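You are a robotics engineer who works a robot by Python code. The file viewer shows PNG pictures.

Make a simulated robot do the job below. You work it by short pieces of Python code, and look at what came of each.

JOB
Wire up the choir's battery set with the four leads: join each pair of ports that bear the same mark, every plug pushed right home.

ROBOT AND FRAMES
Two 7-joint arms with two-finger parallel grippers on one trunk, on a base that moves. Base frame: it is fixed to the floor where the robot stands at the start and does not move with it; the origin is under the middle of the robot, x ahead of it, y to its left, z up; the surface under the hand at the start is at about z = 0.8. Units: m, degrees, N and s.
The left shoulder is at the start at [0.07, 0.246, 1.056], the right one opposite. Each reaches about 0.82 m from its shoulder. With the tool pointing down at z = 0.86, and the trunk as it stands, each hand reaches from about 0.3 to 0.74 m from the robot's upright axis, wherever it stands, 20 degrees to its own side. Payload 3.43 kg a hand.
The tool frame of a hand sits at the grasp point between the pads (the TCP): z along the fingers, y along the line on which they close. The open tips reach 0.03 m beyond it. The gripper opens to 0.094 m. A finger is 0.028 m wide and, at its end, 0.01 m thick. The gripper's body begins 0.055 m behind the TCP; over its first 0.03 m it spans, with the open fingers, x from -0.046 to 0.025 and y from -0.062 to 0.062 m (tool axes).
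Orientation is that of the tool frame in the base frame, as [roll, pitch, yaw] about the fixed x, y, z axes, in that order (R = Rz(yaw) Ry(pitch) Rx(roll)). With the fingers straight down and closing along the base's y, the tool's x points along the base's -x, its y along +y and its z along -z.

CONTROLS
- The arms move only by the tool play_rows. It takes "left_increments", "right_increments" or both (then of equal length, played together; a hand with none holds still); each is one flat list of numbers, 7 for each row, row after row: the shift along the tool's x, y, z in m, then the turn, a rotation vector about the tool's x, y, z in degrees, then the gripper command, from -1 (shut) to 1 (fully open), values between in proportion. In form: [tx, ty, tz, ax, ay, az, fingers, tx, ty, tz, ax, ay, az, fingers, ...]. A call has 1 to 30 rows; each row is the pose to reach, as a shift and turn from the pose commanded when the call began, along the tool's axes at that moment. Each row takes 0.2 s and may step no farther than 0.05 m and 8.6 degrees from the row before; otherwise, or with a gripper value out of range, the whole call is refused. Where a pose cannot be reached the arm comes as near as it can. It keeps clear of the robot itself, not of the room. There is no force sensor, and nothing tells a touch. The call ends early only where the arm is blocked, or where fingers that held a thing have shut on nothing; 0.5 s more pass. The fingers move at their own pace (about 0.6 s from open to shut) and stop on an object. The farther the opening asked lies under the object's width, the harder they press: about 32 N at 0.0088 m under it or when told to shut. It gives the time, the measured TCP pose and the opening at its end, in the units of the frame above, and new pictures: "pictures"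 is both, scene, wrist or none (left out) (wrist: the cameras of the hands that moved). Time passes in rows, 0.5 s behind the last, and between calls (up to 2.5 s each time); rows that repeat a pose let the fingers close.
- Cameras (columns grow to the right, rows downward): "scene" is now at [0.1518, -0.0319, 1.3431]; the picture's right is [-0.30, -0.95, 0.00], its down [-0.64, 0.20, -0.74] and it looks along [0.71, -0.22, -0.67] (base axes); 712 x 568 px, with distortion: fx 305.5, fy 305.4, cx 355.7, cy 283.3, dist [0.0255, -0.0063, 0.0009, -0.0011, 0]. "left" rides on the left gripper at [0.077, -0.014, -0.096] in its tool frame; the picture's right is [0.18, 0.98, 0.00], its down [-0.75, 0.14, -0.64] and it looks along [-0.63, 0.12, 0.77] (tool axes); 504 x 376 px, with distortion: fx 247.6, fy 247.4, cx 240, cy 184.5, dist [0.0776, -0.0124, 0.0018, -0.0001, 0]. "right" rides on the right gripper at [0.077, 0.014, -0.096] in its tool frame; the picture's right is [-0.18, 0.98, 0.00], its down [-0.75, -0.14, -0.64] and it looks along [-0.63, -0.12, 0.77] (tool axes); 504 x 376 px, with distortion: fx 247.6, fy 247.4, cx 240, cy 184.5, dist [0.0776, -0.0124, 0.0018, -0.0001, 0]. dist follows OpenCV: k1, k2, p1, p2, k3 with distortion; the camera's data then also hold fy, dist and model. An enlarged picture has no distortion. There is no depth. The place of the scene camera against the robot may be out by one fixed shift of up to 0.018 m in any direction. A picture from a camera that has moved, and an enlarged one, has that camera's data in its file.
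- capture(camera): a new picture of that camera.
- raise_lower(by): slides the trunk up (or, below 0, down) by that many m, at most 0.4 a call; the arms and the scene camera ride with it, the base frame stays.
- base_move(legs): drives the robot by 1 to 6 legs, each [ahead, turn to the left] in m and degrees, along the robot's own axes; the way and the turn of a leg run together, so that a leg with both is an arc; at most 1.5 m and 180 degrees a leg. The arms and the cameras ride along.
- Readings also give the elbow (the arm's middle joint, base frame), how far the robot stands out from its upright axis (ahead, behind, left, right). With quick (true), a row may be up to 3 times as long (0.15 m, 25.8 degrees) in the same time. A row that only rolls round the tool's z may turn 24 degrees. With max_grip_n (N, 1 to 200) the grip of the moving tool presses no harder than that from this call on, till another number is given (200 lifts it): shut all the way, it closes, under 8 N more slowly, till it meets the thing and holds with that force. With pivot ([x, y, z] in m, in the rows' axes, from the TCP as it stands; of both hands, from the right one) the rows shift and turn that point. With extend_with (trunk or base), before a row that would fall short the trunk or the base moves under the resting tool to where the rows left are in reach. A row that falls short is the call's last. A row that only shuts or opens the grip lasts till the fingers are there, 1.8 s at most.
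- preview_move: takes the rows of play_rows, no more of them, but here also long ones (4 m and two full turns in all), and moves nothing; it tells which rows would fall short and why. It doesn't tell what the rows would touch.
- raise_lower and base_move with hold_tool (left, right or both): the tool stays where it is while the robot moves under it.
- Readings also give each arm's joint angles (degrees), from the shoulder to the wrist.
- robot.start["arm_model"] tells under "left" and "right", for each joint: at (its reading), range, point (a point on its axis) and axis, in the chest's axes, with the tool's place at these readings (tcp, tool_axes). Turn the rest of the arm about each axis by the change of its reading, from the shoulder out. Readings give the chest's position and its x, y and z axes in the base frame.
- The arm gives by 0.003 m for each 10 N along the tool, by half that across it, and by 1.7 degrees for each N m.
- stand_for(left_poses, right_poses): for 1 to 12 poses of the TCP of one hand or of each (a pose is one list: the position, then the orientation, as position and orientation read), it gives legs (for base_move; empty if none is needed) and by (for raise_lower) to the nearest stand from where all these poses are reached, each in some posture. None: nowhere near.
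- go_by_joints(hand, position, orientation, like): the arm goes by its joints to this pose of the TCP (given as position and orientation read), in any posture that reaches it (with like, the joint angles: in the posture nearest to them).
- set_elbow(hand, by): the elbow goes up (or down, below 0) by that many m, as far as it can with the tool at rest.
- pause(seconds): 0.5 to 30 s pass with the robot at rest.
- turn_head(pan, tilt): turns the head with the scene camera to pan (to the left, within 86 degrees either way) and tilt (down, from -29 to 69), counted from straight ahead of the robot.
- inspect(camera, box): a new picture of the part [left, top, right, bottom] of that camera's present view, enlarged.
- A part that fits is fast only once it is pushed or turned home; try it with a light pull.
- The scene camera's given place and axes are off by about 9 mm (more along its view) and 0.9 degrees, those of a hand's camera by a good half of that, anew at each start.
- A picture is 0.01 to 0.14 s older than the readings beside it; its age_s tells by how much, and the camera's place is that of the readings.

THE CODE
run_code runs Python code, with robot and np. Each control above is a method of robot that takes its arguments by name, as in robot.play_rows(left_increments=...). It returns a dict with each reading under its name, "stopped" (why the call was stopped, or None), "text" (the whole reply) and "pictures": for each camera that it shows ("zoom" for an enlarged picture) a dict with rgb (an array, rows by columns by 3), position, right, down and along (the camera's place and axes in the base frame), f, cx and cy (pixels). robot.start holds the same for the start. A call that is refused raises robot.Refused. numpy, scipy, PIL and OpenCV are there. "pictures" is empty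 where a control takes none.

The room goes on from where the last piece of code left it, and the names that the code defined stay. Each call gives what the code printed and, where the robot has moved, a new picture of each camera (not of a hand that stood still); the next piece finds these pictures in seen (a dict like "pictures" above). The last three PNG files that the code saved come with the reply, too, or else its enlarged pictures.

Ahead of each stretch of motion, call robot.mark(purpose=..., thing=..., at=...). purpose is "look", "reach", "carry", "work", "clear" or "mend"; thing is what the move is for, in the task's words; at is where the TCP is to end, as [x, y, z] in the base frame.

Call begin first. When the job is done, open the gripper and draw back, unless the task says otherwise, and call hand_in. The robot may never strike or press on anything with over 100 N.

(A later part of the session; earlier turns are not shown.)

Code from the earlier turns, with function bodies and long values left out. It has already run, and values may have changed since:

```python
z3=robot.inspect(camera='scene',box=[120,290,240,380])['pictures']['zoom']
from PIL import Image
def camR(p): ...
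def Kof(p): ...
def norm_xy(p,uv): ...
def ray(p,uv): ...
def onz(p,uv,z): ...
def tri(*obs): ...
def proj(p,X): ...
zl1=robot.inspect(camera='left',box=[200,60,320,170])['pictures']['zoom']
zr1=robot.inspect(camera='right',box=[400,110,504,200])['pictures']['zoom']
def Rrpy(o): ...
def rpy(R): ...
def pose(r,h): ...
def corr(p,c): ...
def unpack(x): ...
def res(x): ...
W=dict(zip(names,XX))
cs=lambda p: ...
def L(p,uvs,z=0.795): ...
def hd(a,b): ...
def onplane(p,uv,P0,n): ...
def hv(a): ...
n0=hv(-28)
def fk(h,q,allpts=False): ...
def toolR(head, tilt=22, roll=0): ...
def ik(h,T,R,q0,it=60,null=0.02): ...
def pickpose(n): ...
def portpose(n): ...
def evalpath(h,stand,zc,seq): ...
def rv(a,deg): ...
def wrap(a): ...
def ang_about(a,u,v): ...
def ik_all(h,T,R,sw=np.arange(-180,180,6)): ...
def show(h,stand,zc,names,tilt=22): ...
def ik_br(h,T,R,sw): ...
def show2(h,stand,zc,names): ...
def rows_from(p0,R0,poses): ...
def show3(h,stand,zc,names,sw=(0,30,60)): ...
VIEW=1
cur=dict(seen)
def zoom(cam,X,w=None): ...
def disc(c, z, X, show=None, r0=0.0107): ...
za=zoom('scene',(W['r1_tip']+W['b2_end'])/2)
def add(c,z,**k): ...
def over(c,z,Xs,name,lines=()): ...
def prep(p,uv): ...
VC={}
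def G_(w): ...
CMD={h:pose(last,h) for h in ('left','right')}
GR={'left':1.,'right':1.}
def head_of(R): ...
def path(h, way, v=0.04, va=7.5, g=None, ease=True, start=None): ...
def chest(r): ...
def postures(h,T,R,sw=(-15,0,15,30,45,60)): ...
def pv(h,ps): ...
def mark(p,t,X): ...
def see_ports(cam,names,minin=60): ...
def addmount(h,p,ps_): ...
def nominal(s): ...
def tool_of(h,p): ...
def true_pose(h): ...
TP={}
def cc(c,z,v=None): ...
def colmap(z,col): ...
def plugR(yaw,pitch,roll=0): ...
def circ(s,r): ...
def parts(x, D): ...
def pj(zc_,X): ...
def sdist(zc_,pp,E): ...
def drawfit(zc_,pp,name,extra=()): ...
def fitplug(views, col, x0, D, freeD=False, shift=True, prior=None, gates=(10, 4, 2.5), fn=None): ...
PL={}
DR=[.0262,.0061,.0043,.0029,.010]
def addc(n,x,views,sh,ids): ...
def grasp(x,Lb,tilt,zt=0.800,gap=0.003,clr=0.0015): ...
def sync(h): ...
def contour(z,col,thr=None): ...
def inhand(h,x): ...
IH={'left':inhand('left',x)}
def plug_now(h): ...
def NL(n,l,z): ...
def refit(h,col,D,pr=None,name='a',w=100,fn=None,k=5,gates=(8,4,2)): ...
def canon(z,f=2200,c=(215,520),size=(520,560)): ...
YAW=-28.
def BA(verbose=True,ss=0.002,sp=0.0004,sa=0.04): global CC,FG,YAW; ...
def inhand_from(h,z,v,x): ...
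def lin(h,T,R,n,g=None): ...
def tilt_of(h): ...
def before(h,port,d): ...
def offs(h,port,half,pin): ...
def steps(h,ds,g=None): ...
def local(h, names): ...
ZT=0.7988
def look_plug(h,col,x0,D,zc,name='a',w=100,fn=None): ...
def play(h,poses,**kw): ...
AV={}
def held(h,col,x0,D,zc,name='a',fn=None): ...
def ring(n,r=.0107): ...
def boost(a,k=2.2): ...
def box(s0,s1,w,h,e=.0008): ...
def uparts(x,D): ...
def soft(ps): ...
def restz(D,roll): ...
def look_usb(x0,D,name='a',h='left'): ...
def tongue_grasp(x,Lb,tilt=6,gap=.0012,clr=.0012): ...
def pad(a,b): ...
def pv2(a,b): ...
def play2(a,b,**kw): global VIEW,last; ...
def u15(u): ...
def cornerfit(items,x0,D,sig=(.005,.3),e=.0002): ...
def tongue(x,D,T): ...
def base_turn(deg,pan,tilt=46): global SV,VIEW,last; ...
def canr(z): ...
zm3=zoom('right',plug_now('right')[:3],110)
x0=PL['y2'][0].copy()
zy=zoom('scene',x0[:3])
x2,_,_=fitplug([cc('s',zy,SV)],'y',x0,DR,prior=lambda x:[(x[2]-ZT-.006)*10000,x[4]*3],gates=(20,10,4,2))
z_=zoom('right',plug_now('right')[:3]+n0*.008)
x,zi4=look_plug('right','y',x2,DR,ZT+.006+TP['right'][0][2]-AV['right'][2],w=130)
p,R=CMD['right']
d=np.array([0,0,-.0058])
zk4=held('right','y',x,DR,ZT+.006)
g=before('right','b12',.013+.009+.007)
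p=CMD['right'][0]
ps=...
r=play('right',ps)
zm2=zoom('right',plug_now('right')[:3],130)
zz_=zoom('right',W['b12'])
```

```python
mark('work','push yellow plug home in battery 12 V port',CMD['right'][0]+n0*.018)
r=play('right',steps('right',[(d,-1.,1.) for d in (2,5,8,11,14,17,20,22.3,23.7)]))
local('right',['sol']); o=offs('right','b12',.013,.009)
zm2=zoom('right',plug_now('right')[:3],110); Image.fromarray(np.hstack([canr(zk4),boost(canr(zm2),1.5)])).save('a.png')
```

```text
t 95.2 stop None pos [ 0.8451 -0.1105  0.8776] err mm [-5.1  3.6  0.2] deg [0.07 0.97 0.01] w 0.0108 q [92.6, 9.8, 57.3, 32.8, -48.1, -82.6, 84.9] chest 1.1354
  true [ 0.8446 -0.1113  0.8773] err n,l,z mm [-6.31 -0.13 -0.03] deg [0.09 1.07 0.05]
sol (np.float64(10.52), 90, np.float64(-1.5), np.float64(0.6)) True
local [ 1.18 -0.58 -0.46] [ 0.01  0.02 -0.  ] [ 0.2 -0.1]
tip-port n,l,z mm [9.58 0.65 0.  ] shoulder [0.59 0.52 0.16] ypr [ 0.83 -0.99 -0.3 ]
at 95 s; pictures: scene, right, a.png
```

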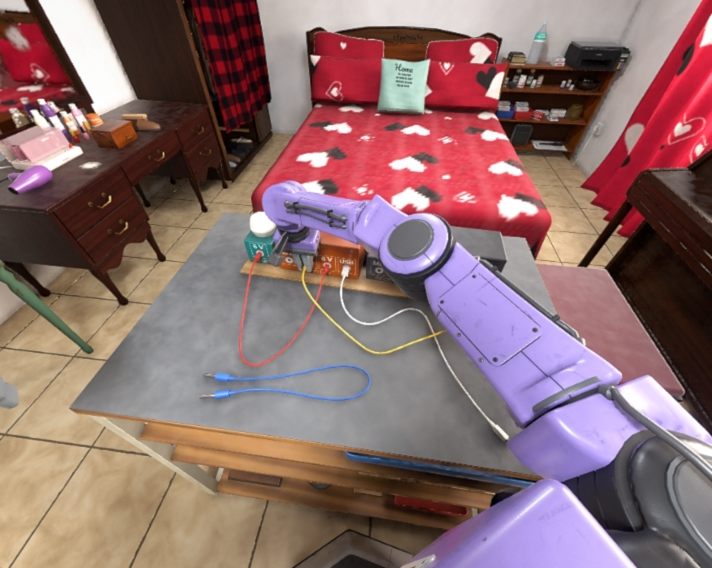

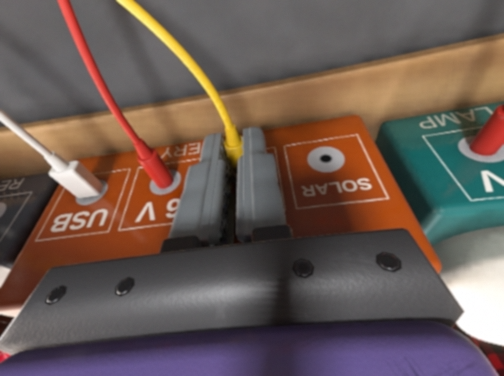

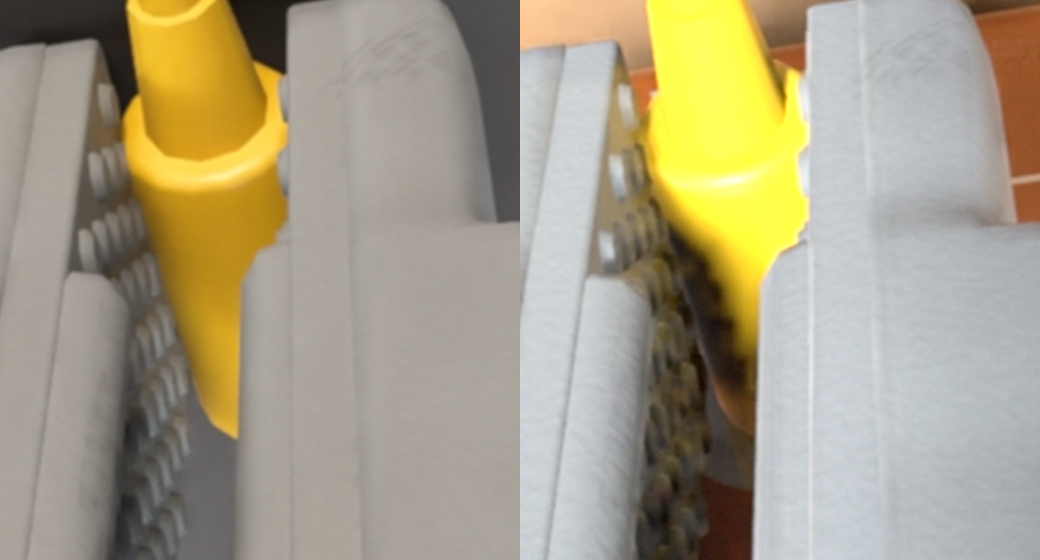

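```python
mark('work','light pull on the yellow plug',CMD['right'][0]-n0*.006)
r=play('right',steps('right',[(-3.4,0,0),(-6.2,0,0)]))
local('right',['sol']); o=offs('right','b12',.013,.009)
zm3=zoom('right',plug_now('right')[:3],110); Image.fromarray(np.hstack([boost(canr(zm2),1.5),boost(canr(zm3),1.5)])).save('a.png')
zb_=zoom('scene',(W['b1_tip']+W['b2_end'])/2); DB=[.026,.007,.0045,.0029,.010]
x0=np.r_[W['b2_end']+hv(81)*.023,81,0]; x0[2]=ZT+.007
x,D,_=fitplug([cc('s',za,1),cc('s',z3,0),cc('r',zr1,0),cc('l',zl1,0)],'b',x0,DB,freeD=True,prior=lambda x:[(x[2]-ZT-.007)*10000],gates=(8,3,1.5),fn=lambda x,D:parts(x,list(D[:4])+[.01]))
DB=list(D[:4])+[.01]
for n,u in (('b1',(221,377)),('b2',(221,395))):
    x0=np.r_[onz(cc('s',cur['scene'],SV),u,ZT+.007),72 if n=='b1' else 81,0]
    PL[n]=fitplug([cc('s',zb_,SV)],'b',x0,DB,prior=lambda x:[(x[2]-ZT-DB[1])*10000,x[4]*3],gates=(20,10,4,2))
def pin(x,D=None): return np.vstack([circ(.013,.0032),circ(.013+.0265,.0032),circ(.013+.029,.0015)])@plugR(*x[3:5]).T+x[:3]
drawfit(cc('s',zb_,SV),parts(*PL['b1'][:2])+parts(*PL['b2'][:2])+[pin(PL['b1'][0]),pin(PL['b2'][0])],'b')
```

```text
t 96.1 stop None pos [ 0.8448 -0.1104  0.8773] err mm [ 0.1  0.8 -0.1] deg [-0.08  0.26  0.15] w 0.0108 q [94.1, 11.3, 56.3, 37.0, -49.4, -80.8, 86.7] chest 1.1348
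  true [ 0.8442 -0.1098  0.877 ] err n,l,z mm [-1.19  0.99 -0.33] deg [ 0.02  0.24 -0.1 ]
sol (np.float64(10.56), 90, np.float64(-0.2), np.float64(0.3)) True
local [ 0.07 -0.24 -0.05] [ 0.  0. -0.] [ 0.  -0.1]
tip-port n,l,z mm [9.21 0.6  0.13] shoulder [0.21 0.49 0.16] ypr [ 0.69 -0.22  0.01]
fit [ 0.5816  0.1045  0.8058 81.8363  0.744 ] rms 0.24 [329, 341, 250, 229] [[-0.3, -0.5], [0.1, -0.7], [-1.3, -0.6]] [26.1971  6.8306  3.9546  2.6748 10.    ]
fit [ 0.6177  0.1037  0.8056 64.9093  0.01  ] rms 0.29 [328] [] 
fit [ 0.5815  0.1046  0.8056 81.3366  0.0065] rms 0.21 [347] []
at 96 s; pictures: scene, a.png, b.png
```

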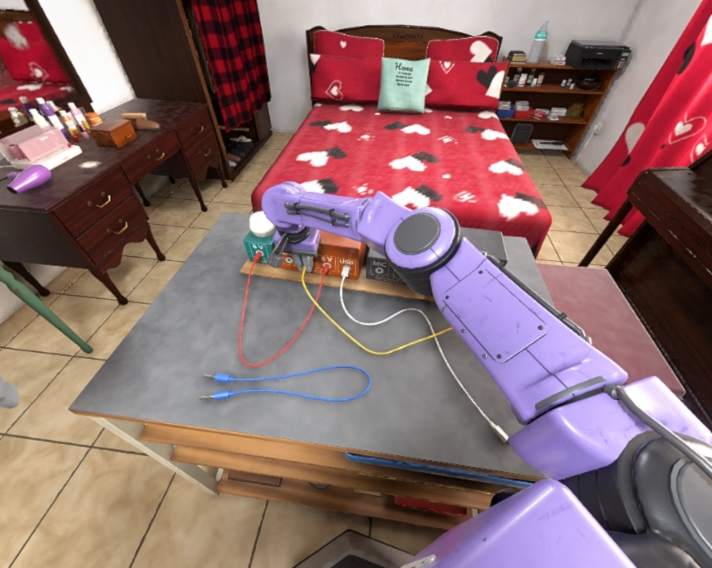

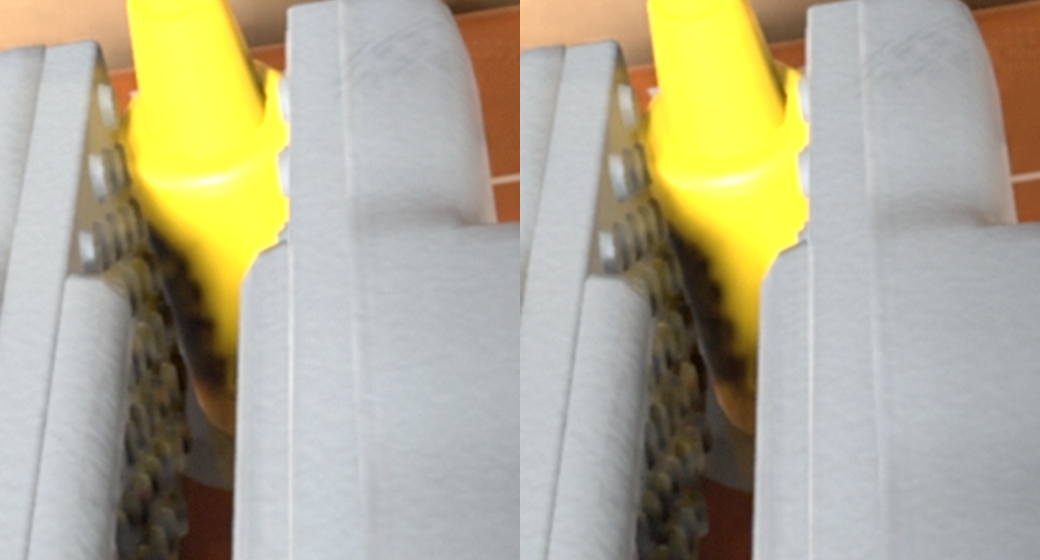

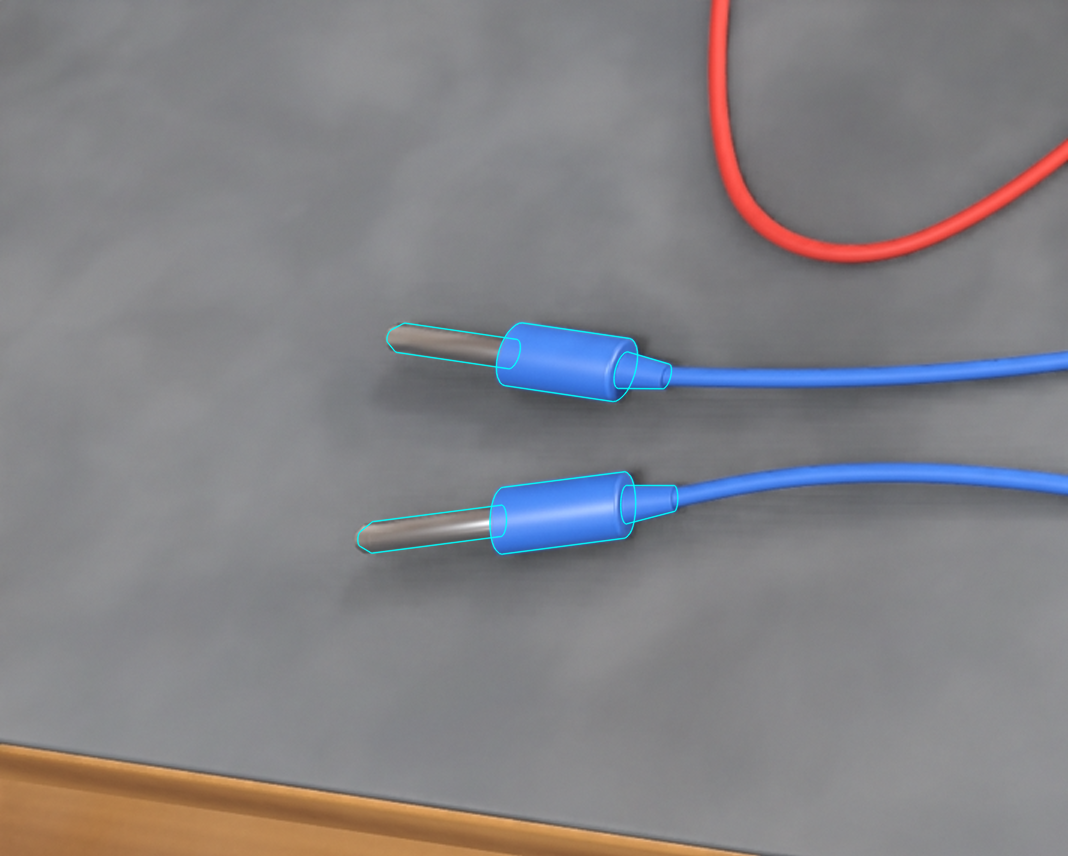

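```python
g=grasp(PL['b1'][0],.026,17,zt=ZT,gap=.0032,clr=.0008); p=CMD['right'][0]
mark('clear','yellow plug in battery 12 V port',p+[0,0,.04])
r=play('right',steps('right',[(.3,0,0)],g=G_(.025)))
z_=zoom('right',plug_now('right')[:3]+n0*.008); drawfit(cc('r',z_),[],'b')
mark('reach','blue lead, first plug',g[0])
r=play('right',soft(path('right',[(p+NL(-.006,0,.035),-28,13),(NL(.65,.345,.93),20,15),(g[0]+[0,0,.05],g[1]-3,17),(g[0]+[0.001,0,.018],*g[1:])],v=.04,va=8)))
x,zi5=look_plug('right','b',PL['b1'][0],DB,ZT+DB[1]+TP['right'][0][2]-AV['right'][2],w=130)
drawfit(cc('r',zi5),parts(x,DB)+[pin(x)],'a')
```

```text
t 96.9 stop None pos [ 0.8452 -0.1102  0.8776] err mm [0.2 1.1 0.2] deg [-0.08  0.26  0.15] w 0.0247 q [94.0, 11.2, 56.2, 36.7, -49.4, -80.8, 86.5] chest 1.1348
  true [ 0.8446 -0.1112  0.8761] err n,l,z mm [-0.39 -0.1  -1.25] deg [-0.05  0.16  0.06]
t 100.5 stop None pos [0.613  0.0929 0.8508] err mm [-0.4  0.4  0.4] deg [-0.13 -0.04 -0.04] w 0.0247 q [94.3, 17.0, 68.9, 89.3, -74.2, -63.6, 37.4] chest 1.1315
  true [0.6122 0.0926 0.8504] err n,l,z mm [-1.15 -0.49  0.06] deg [-0.19  0.01 -0.12]
fit [ 0.6175  0.1039  0.8055 64.4932  0.7083] rms 1.11 [467] [] 
in tool [0.001  0.0001 0.0466] yaw diff -0.3
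at 101 s; pictures: scene, right, b.png, a.png
```

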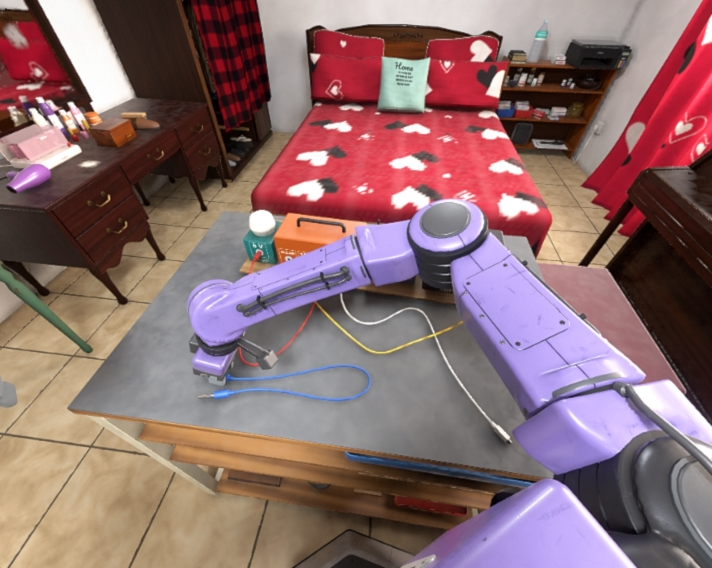

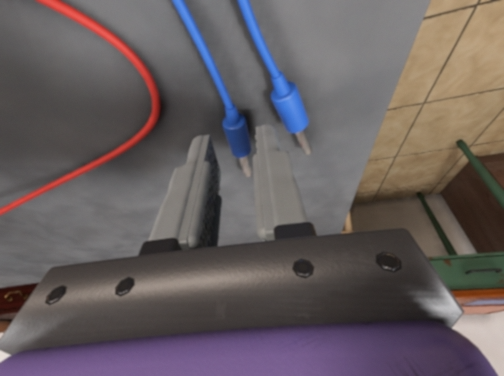

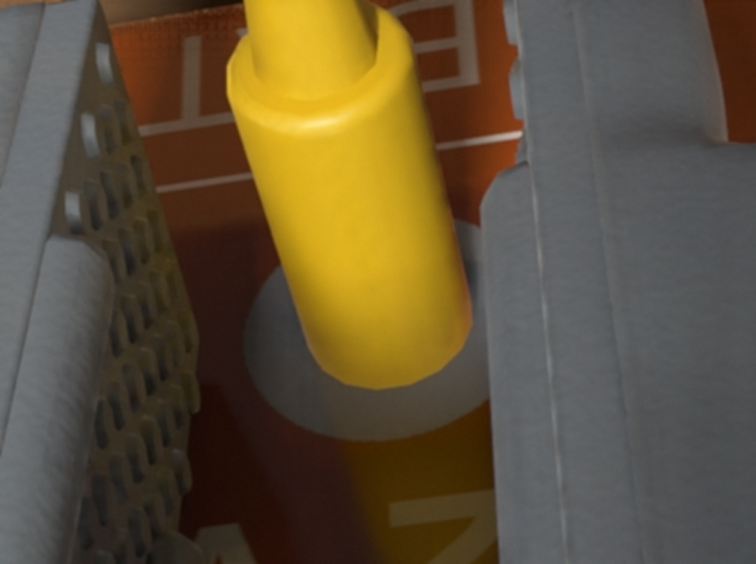

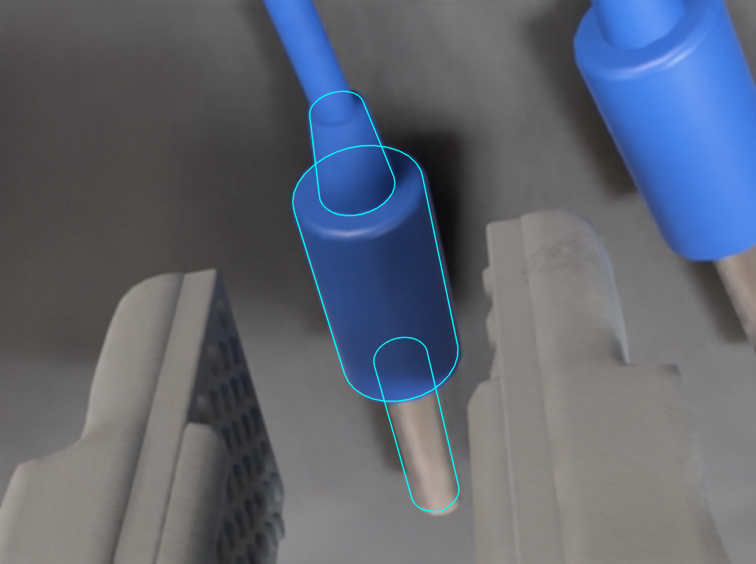

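```python
p,R=CMD['right']; d=np.array([0.0003,0,-.0183]); r=play('right',[(p+d*.7,R,GR['right']),(p+d,R,GR['right']),(p+d,R,-1.)])
_cm=colmap
def colmap(z,col): m,t=_cm(z,col); return (m,30) if col=='b' else (m,t)
zk5=held('right','b',x,DB,ZT+DB[1])
assert abs(r['right_width']-.0122)<.0012
IH['right']=(IH['right'][0]*[1,0,1],toolR(0,head_of(TP['right'][1])[1]).T)
g=before('right','aMIC',.013+.029+.008); p=CMD['right'][0]
mark('carry','blue lead to amplifier MIC port',g[0])
ps=soft(path('right',[(p+[0.003,0,.028],63,17),(NL(.64,.17,.935),15,17),(NL(.715,-.02,.905),-22,17),(g[0]-n0*.012,-27.5,17),g],v=.038,va=7.8))
r=play('right',ps)
zz=see_ports('right',['rUSB','rMIC']); BA(['aMIC'],sp=.0007,sa=.06); o=offs('right','aMIC',.013,.029)
zm2=zoom('right',plug_now('right')[:3],130); Image.fromarray(np.hstack([canr(zk5),canr(zm2)])).save('b.png')
zz_=zoom('right',W['aMIC']); over('r',cc('r',zz_) if False else corr(zz_,VC.get((VIEW,'r'),np.zeros(6))),[W['aMIC']],'c',[ring('aMIC',.0106)])
```

```text
t 101.8 stop None pos [0.6142 0.0928 0.8311] err mm [ 0.5  0.3 -1. ] deg [-0.04 -0.09 -0.14] w 0.0127 q [92.8, 16.2, 67.6, 88.0, -76.0, -61.4, 37.0] chest 1.1316
  true [0.6126 0.093  0.8318] err n,l,z mm [-1.28 -0.04 -0.29] deg [-0.16 -0.1  -0.1 ]
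fit [ 0.6171  0.1026  0.806  65.5368 -0.0112] rms 0.73 [267] [] 
held [-0.0026  0.0001  0.0278] 16.904619404162304
t 105.7 stop None pos [ 0.6473 -0.396   0.8731] err mm [-0.8  1.1 -1.1] deg [0.18 0.13 0.14] w 0.0127 q [124.0, 88.3, 42.3, 113.2, -86.4, -83.4, 92.8] chest 1.1347
  true [ 0.6465 -0.3966  0.8739] err n,l,z mm [-1.66 -0.41 -0.32] deg [0.12 0.17 0.19]
rUSB (np.float64(10.64), 90, np.float64(-0.5), np.float64(0.9)) True
rMIC (np.float64(10.57), 90, np.float64(-0.6), np.float64(1.0)) True
cost 33.8 n 125 G [-0.0171  0.7107] yaw -28.0
s [ 2.5 14.6 20.2] [ 0.12  0.77 -0.28] sd [1.4 1.4 1.3] [0.08 0.08 0.06]
l [ 0.9 -4.2 -3.3] [ 0.15 -0.21 -0.21] sd [0.2 0.3 0.6] [0.1  0.07 0.05]
r [ 2.8 -1.2  0.3] [ 0.26 -0.32 -0.27] sd [0.3 0.3 0.6] [0.1  0.08 0.07]
bad []
(33, 's') [-0.   0.   0.2] [-0.    0.   -0.02]
(36, 'r') [-0.3 -0.1  0.1] [ 0.   -0.01 -0.  ]
(42, 'r') [ 0.9 -0.  -0.2] [0.   0.02 0.  ]
(48, 'r') [ 0.1 -0.6  0. ] [ 0.01  0.   -0.01]
aMIC [ 0.7016 -0.4255  0.8485] [0.6 0.4 0.6] n,l 0.8193 -0.0463
tip-port n,l,z mm [-10.1    0.03  -1.18] shoulder [-39.1   -0.06  -1.08] ypr [ 0.18 -0.21  0.03]
at 106 s; pictures: scene, right, a.png, b.png, c.png
```

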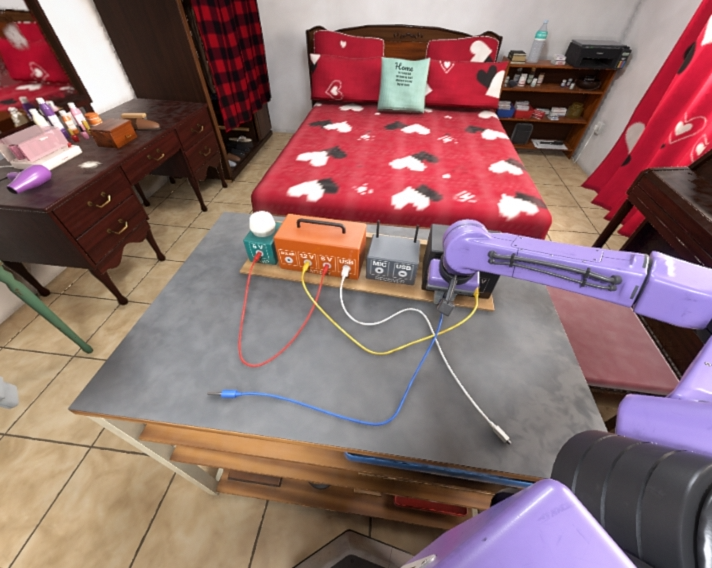

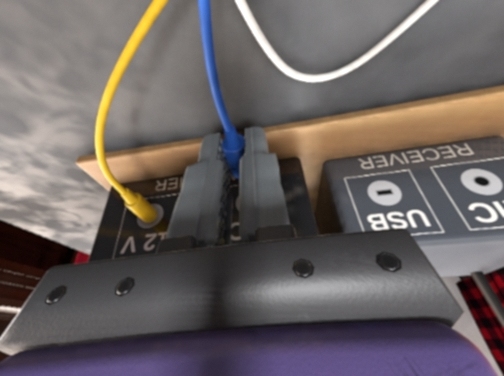

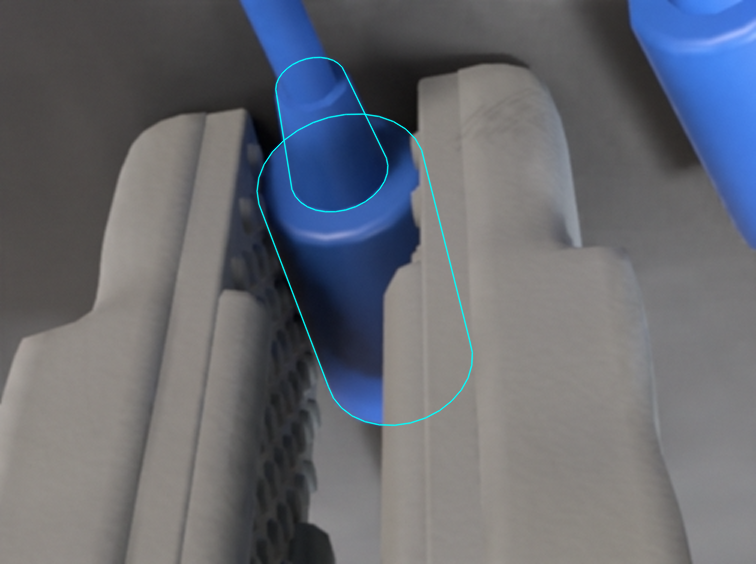

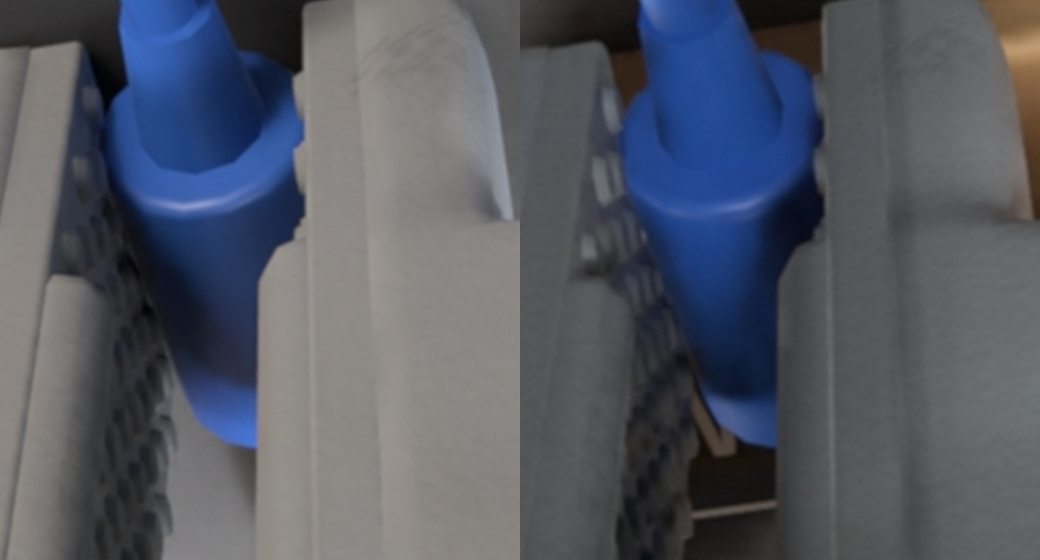

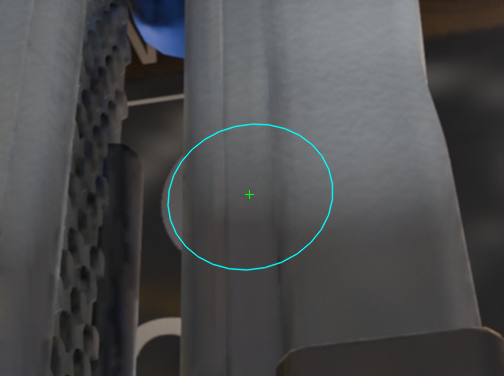

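```python
mark('work','push blue plug home in amplifier MIC port',CMD['right'][0]+n0*.04)
r=play('right',steps('right',[(d,-.6,1.4) for d in (3,7,10.5,14,17.5)]))
local('right',['rUSB','rMIC']); o=offs('right','aMIC',.013,.029)
zm2=zoom('right',plug_now('right')[:3],110); Image.fromarray(np.hstack([canr(zk5),boost(canr(zm2),1.3)])).save('a.png')
```

```text
t 107.3 stop None pos [ 0.6625 -0.4058  0.8746] err mm [-0.8  0.  -1. ] deg [-0.05 -0.09 -0.09] w 0.0126 q [123.8, 85.6, 42.2, 109.3, -85.2, -81.3, 90.5] chest 1.1347
  true [ 0.6627 -0.4045  0.8739] err n,l,z mm [-1.15  0.83 -1.72] deg [-0.08  0.1   0.02]
rUSB (np.float64(10.63), 90, np.float64(0.7), np.float64(-1.8)) True
local [-0.03  1.37  0.08] [-0.03 -0.    0.02] [-0.   0.3]
tip-port n,l,z mm [ 9.13 -0.01  0.65] shoulder [-19.87  -0.02   0.68] ypr [ 0.01 -0.05 -0.12]
at 107 s; pictures: scene, right, a.png
```

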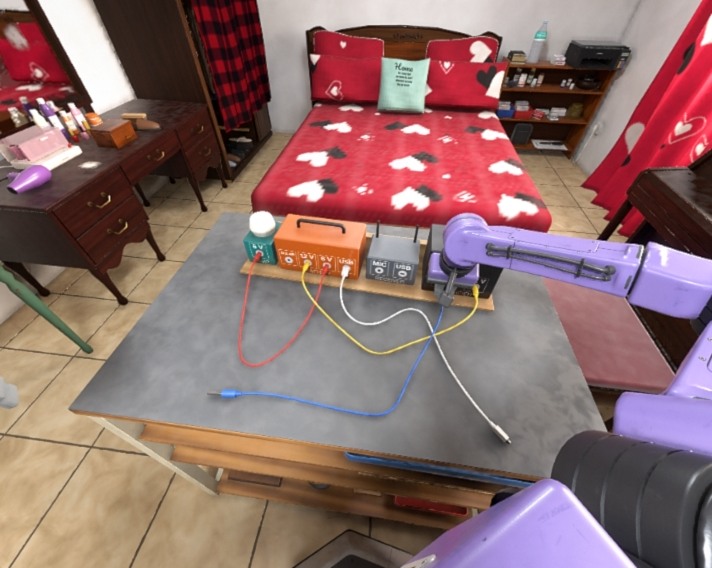

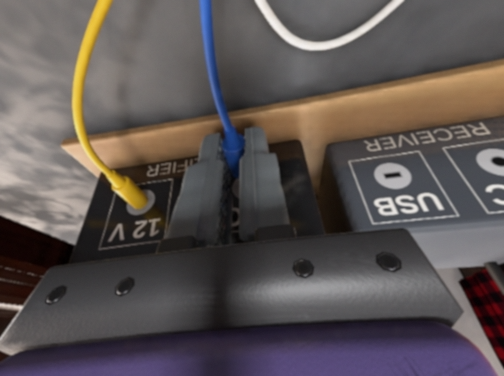

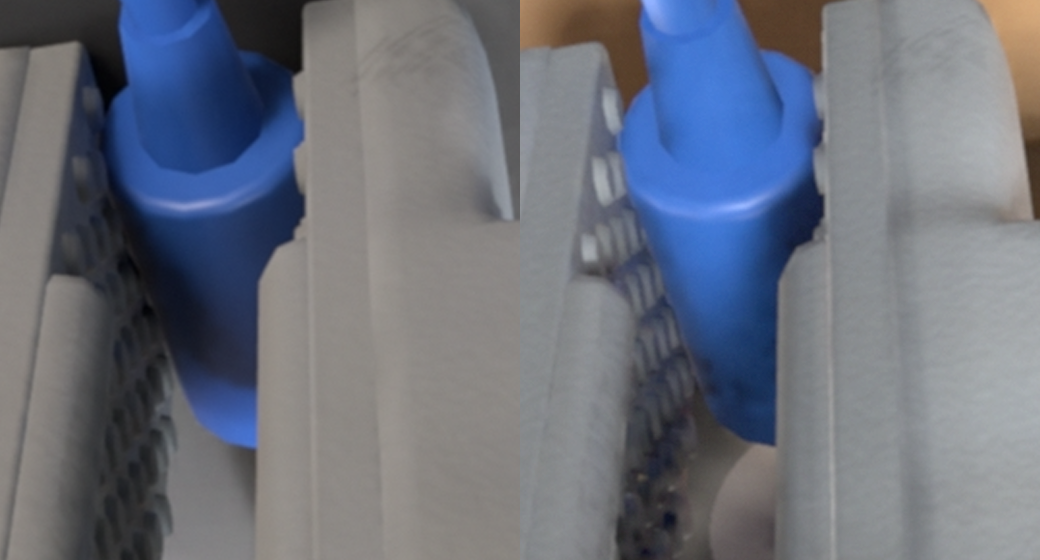

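```python
r=play('right',steps('right',[(d,0,0) for d in (3,7,11,15,18.5,21.5,24,25.5)]))
local('right',['rUSB']); o=offs('right','aMIC',.013,.029)
zm2=zoom('right',plug_now('right')[:3],110); Image.fromarray(np.hstack([canr(zk5),boost(canr(zm2),1.7)])).save('a.png')
zs=zoom('scene',W['aMIC']+[0,0,.04]); drawfit(cc('s',zs,SV),parts(np.r_[W['aMIC']-n0*.013,YAW,0],DB)+[ring('a12'),ring('rUSB')],'b')
```

```text
t 109.4 stop None pos [ 0.6822 -0.4155  0.8766] err mm [-3.6  2.3  1. ] deg [ 0.1   0.39 -0.12] w 0.0126 q [122.8, 81.5, 41.9, 103.3, -82.4, -78.1, 86.5] chest 1.1346
  true [ 0.6808 -0.4149  0.8762] err n,l,z mm [-5.7   0.18  0.64] deg [ 0.12  0.41 -0.01]
rUSB (np.float64(10.71), 90, np.float64(-0.0), np.float64(-0.1)) True
local [ 0.05  0.08 -0.02] [-0.  0.  0.] [0. 0.]
tip-port n,l,z mm [29.12 -0.4   1.61] shoulder [ 0.12 -0.39  1.81] ypr [-0.03 -0.41 -0.09]
at 109 s; pictures: scene, right, a.png, b.png
```

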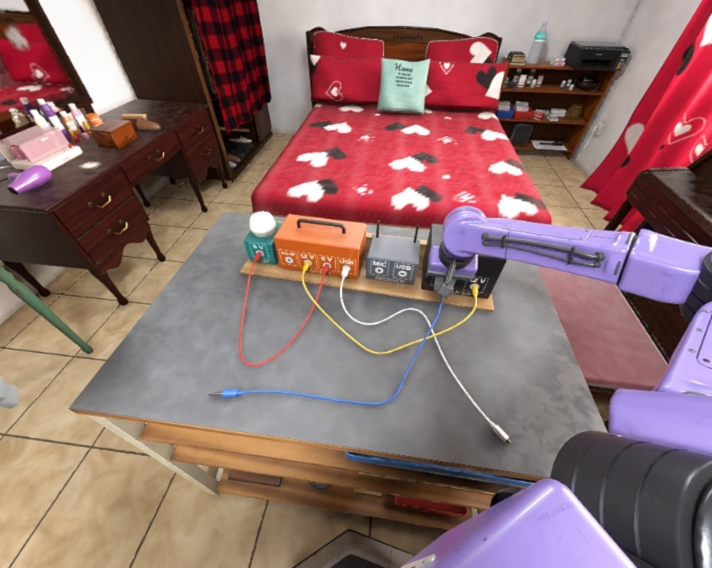

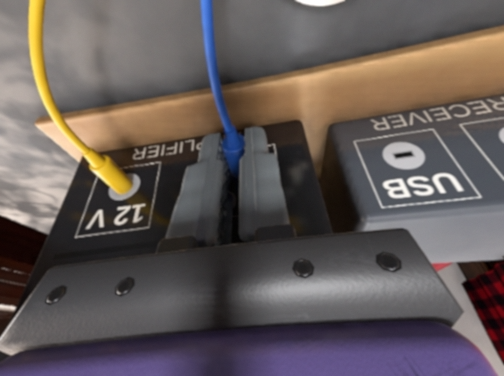

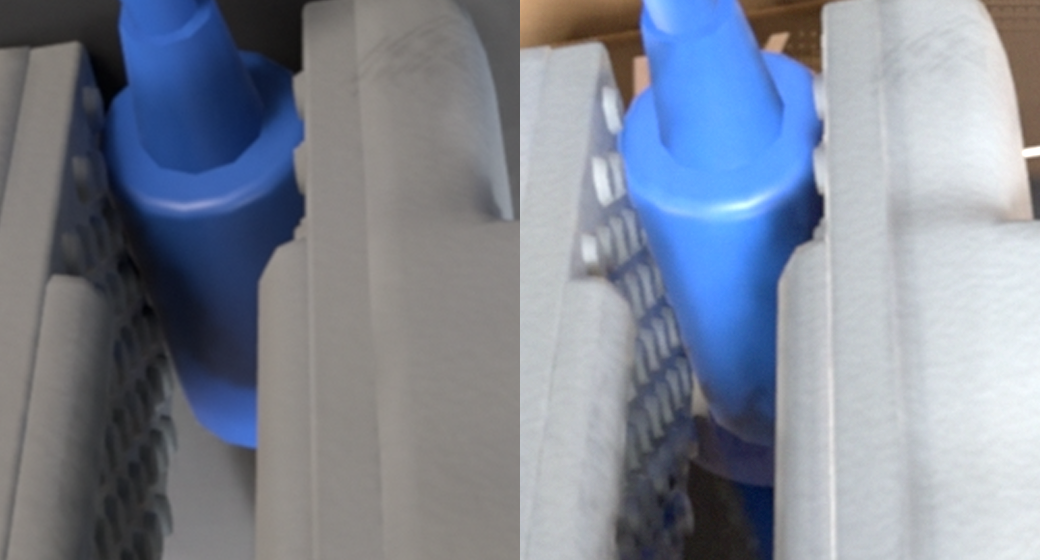

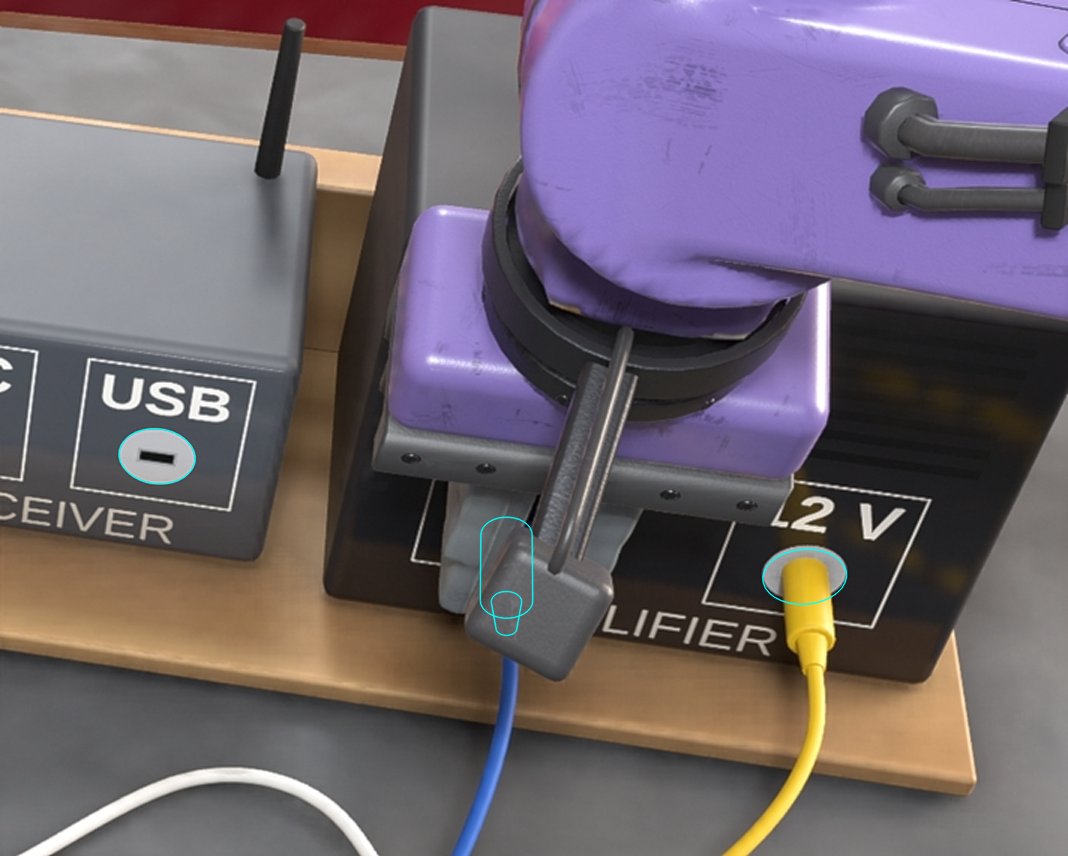

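```python
mark('work','last press and light pull on the blue plug',CMD['right'][0]-n0*.005)
r=play('right',steps('right',[(1.2,0,0),(1.3,0,0),(-2.2,0,0),(-4.9,0,0)]))
local('right',['rUSB']); o=offs('right','aMIC',.013,.029)
zm3=zoom('right',plug_now('right')[:3],110); Image.fromarray(np.hstack([boost(canr(zm2),1.7),boost(canr(zm3),1.7)])).save('a.png')
x0=np.r_[onz(cc('s',cur['scene'],SV),(229,393),ZT+DB[1]),78,0]
zb_=zoom('scene',x0[:3]); x2,_,_=fitplug([cc('s',zb_,SV)],'b',x0,DB,prior=lambda x:[(x[2]-ZT-DB[1])*10000,x[4]*3],gates=(20,10,4,2)); drawfit(cc('s',zb_,SV),parts(x2,DB)+[pin(x2)],'b')
```

```text
t 110.6 stop None pos [ 0.682  -0.4155  0.8762] err mm [ 0.5 -0.   0.6] deg [-0.1  -0.18 -0.09] w 0.0126 q [123.1, 82.3, 41.9, 104.3, -83.6, -78.2, 87.3] chest 1.1344
  true [ 0.6815 -0.4129  0.8752] err n,l,z mm [-1.17  2.3  -0.36] deg [-0.03 -0.18 -0.07]
rUSB (np.float64(10.7), 90, np.float64(2.1), np.float64(-0.5)) True
local [-1.32  0.52  0.9 ] [-0.01 -0.03  0.  ] [-0.3  0.1]
tip-port n,l,z mm [29.76  0.12  0.96] shoulder [0.76 0.16 0.87] ypr [-0.08  0.18  0.06]
fit [ 0.5789  0.0892  0.8056 75.0721  0.005 ] rms 0.18 [327] []
at 111 s; pictures: scene, a.png, b.png
```

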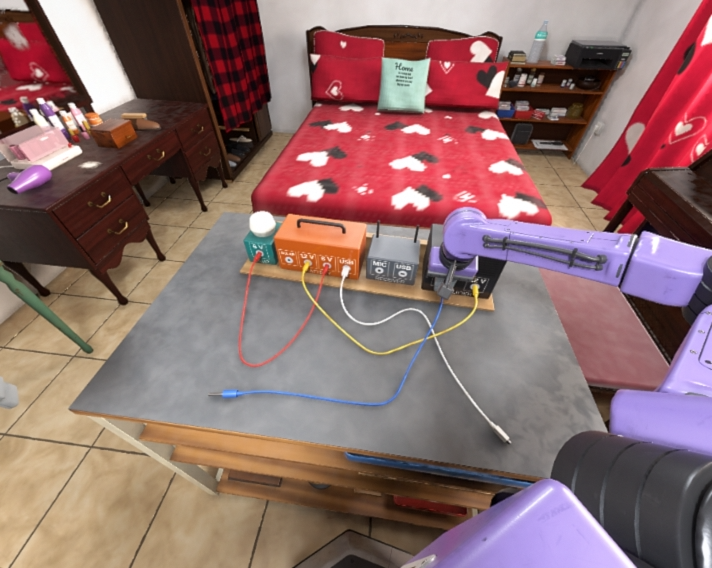

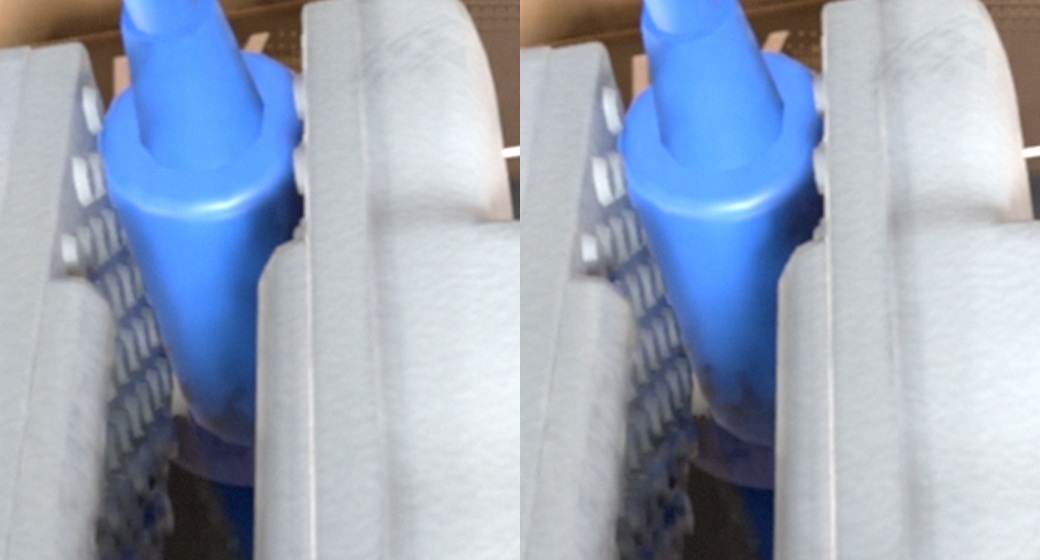

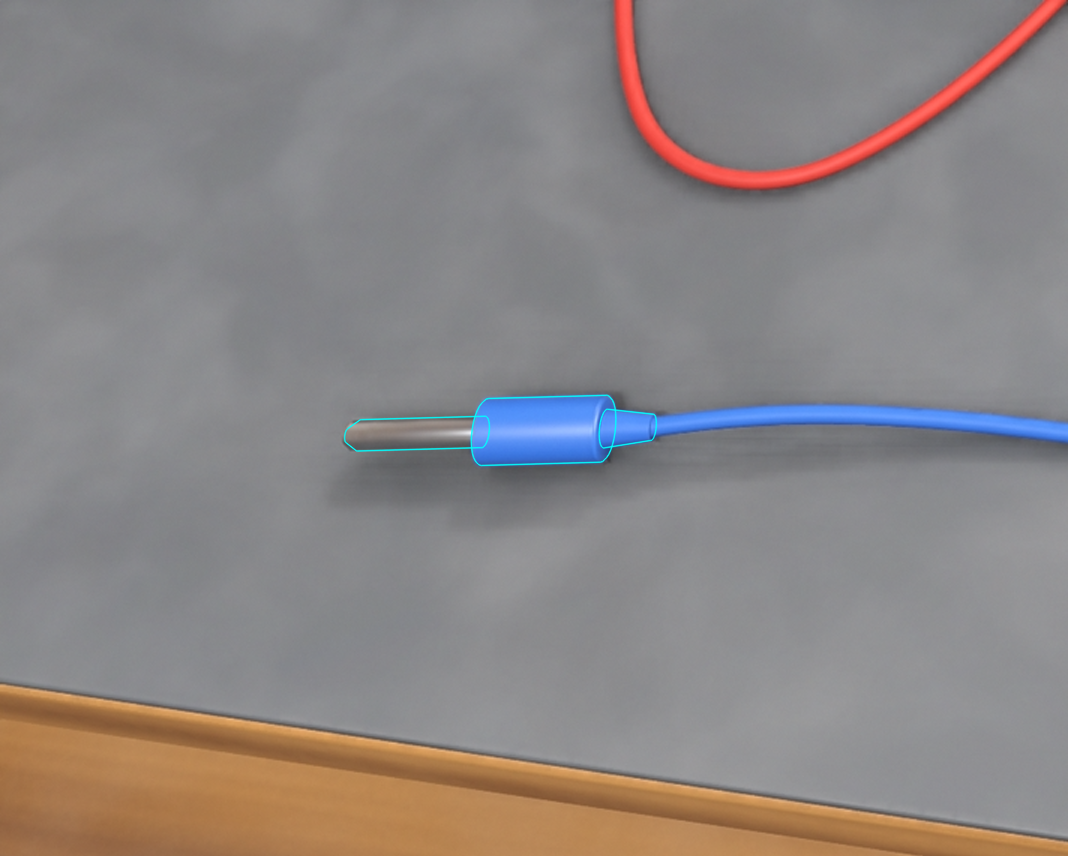

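```python
g=grasp(x2,.026,13,zt=ZT,gap=.0042,clr=.0013); p=CMD['right'][0]
mark('clear','blue plug in amplifier MIC port',p+[0,0,.04])
r=play('right',steps('right',[(.7,0,0)],g=G_(.036)))
z_=zoom('right',plug_now('right')[:3]+n0*.008); drawfit(cc('r',z_),[],'b')
mark('reach','blue lead, second plug',g[0])
r=play('right',soft(path('right',[(p+NL(-.012,0,.035),-28,17),(NL(.63,.15,.93),25,15),(g[0]+[0,0,.04],g[1]-3,13),g],v=.042,va=8)))
x,zi6=look_plug('right','b',x2,DB,ZT+DB[1]+TP['right'][0][2]-AV['right'][2],w=130)
drawfit(cc('r',zi6),parts(x,DB)+[pin(x)],'a')
```

```text
t 111.3 stop None pos [ 0.6815 -0.4155  0.8756] err mm [-0.6  0.3 -0. ] deg [ 0.04 -0.14  0.04] w 0.0358 q [123.1, 82.3, 41.8, 104.1, -83.5, -78.1, 87.0] chest 1.1343
  true [ 0.6813 -0.4143  0.8744] err n,l,z mm [-1.45  0.95 -1.21] deg [-0.12 -0.08  0.09]
t 115.3 stop None pos [0.5772 0.0788 0.8324] err mm [ 1.3  0.8 -0.1] deg [ 0.22  0.04 -0.15] w 0.0352 q [94.3, 17.5, 66.2, 93.9, -72.8, -63.8, 30.3] chest 1.136
  true [0.5751 0.0797 0.8315] err n,l,z mm [-1.56  1.07 -1.  ] deg [ 0.11  0.33 -0.15]
fit [ 0.5772  0.0889  0.8053 75.3791  0.9033] rms 0.93 [659] [] 
in tool [-0.0033  0.0001  0.0277] yaw diff 0.5
at 115 s; pictures: scene, right, b.png, a.png
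```

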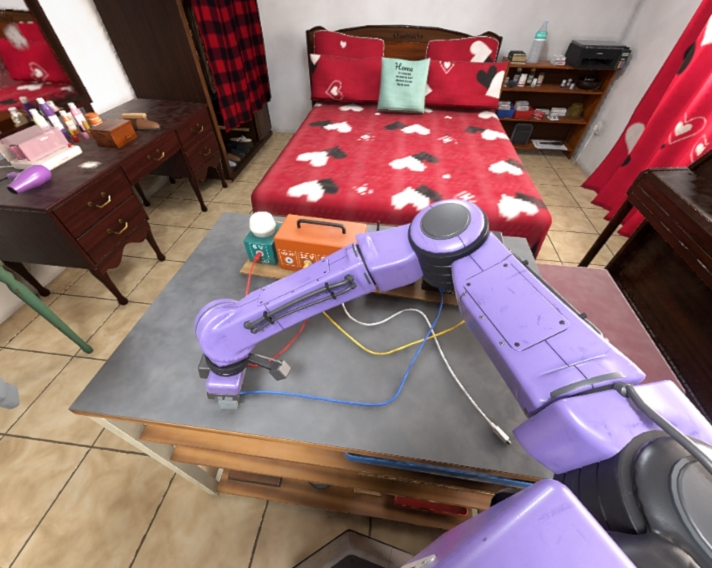

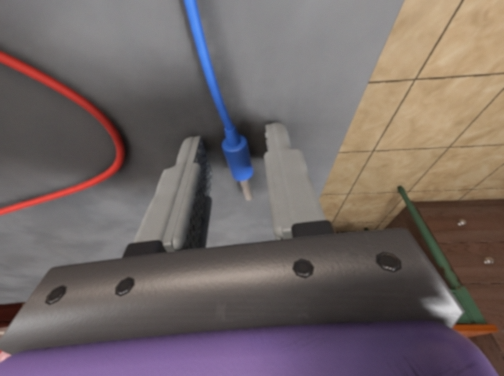

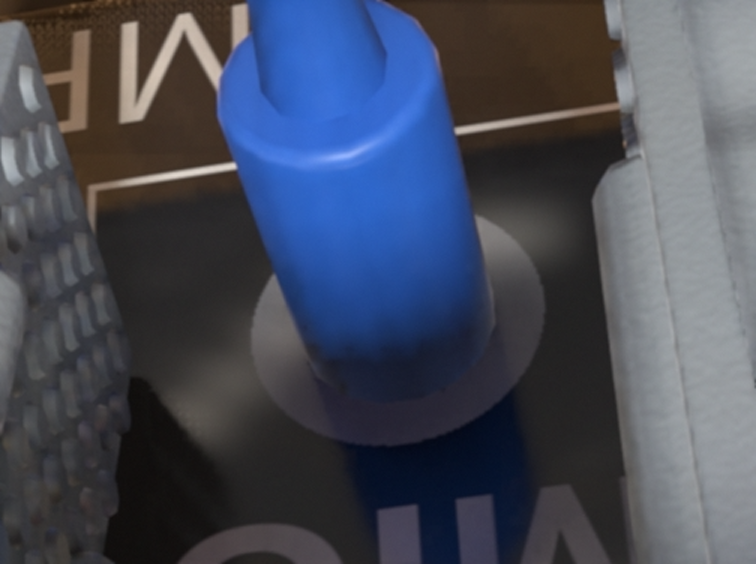

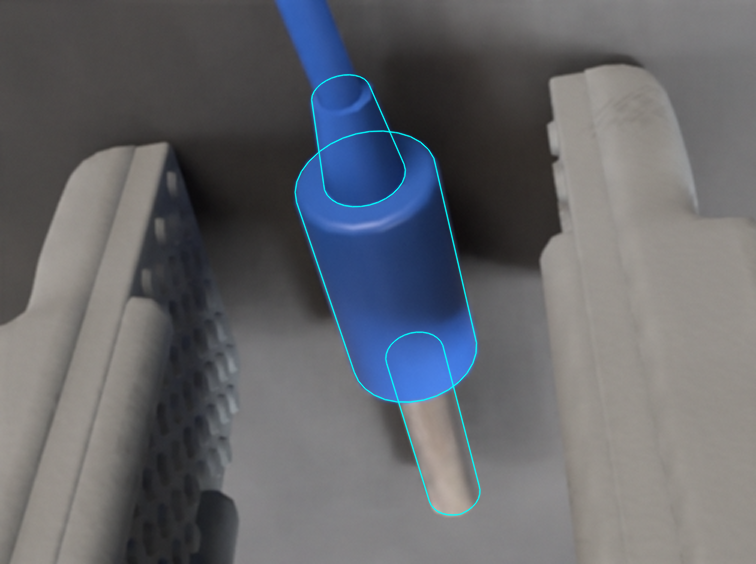

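```python
p,R=CMD['right']; r=play('right',[(p-hv(x[3])*.0012,R,-1.)])
zk6=held('right','b',x,DB,ZT+DB[1]-.0004)
assert abs(r['right_width']-.0124)<.0012
IH['right']=(IH['right'][0]*[1,0,1],toolR(0,head_of(TP['right'][1])[1]).T)
g=before('right','rMIC',.013+.029+.007); p=CMD['right'][0]
mark('carry','blue lead to receiver MIC port',g[0])
ps=soft(path('right',[(p+[0.003,0,.028],73,13),(NL(.63,.22,.925),20,13),(NL(.725,.125,.90),-22,13),(g[0]-n0*.012,-27.5,13),g],v=.038,va=7.8))
r=play('right',ps)
local('right',['rUSB']); o=offs('right','rMIC',.013,.029)
zm2=zoom('right',plug_now('right')[:3],130); Image.fromarray(np.hstack([canr(zk6),canr(zm2)])).save('b.png')
zz_=zoom('right',W['rMIC']); over('r',corr(zz_,VC.get((VIEW,'r'),np.zeros(6))),[W['rMIC']],'c',[ring('rMIC',.0106)])
```

```text
t 116.1 stop None pos [0.5763 0.0771 0.8317] err mm [ 0.7  0.3 -0.8] deg [ 0.19 -0.05 -0.17] w 0.0124 q [94.4, 17.8, 66.0, 94.4, -73.2, -63.6, 30.4] chest 1.1359
  true [0.5771 0.0781 0.8327] err n,l,z mm [0.67 1.86 0.26] deg [ 0.14 -0.01 -0.21]
fit [ 0.5793  0.0882  0.8058 77.054  -0.0076] rms 1.01 [246] [] 
held [-0.0039  0.0005  0.0286] 13.144022710355038
t 120.1 stop None pos [ 0.7333 -0.2643  0.8749] err mm [ 0.3 -0.6 -0.6] deg [ 0.27 -0.11  0.07] w 0.0124 q [114.1, 51.1, 45.3, 92.9, -69.3, -71.8, 98.5] chest 1.1352
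  true [ 0.7313 -0.2638  0.8732] err n,l,z mm [-1.55 -0.85 -2.33] deg [ 0.18 -0.02 -0.08]
rUSB (np.float64(10.66), 41, np.float64(-1.5), np.float64(-1.9)) False
local [0. 0. 0.] [0. 0. 0.] []
tip-port n,l,z mm [-8.58 -0.85 -2.4 ] shoulder [-37.58  -0.81  -2.36] ypr [-0.08 -0.07  0.17]
at 120 s; pictures: scene, right, a.png, b.png, c.png
```

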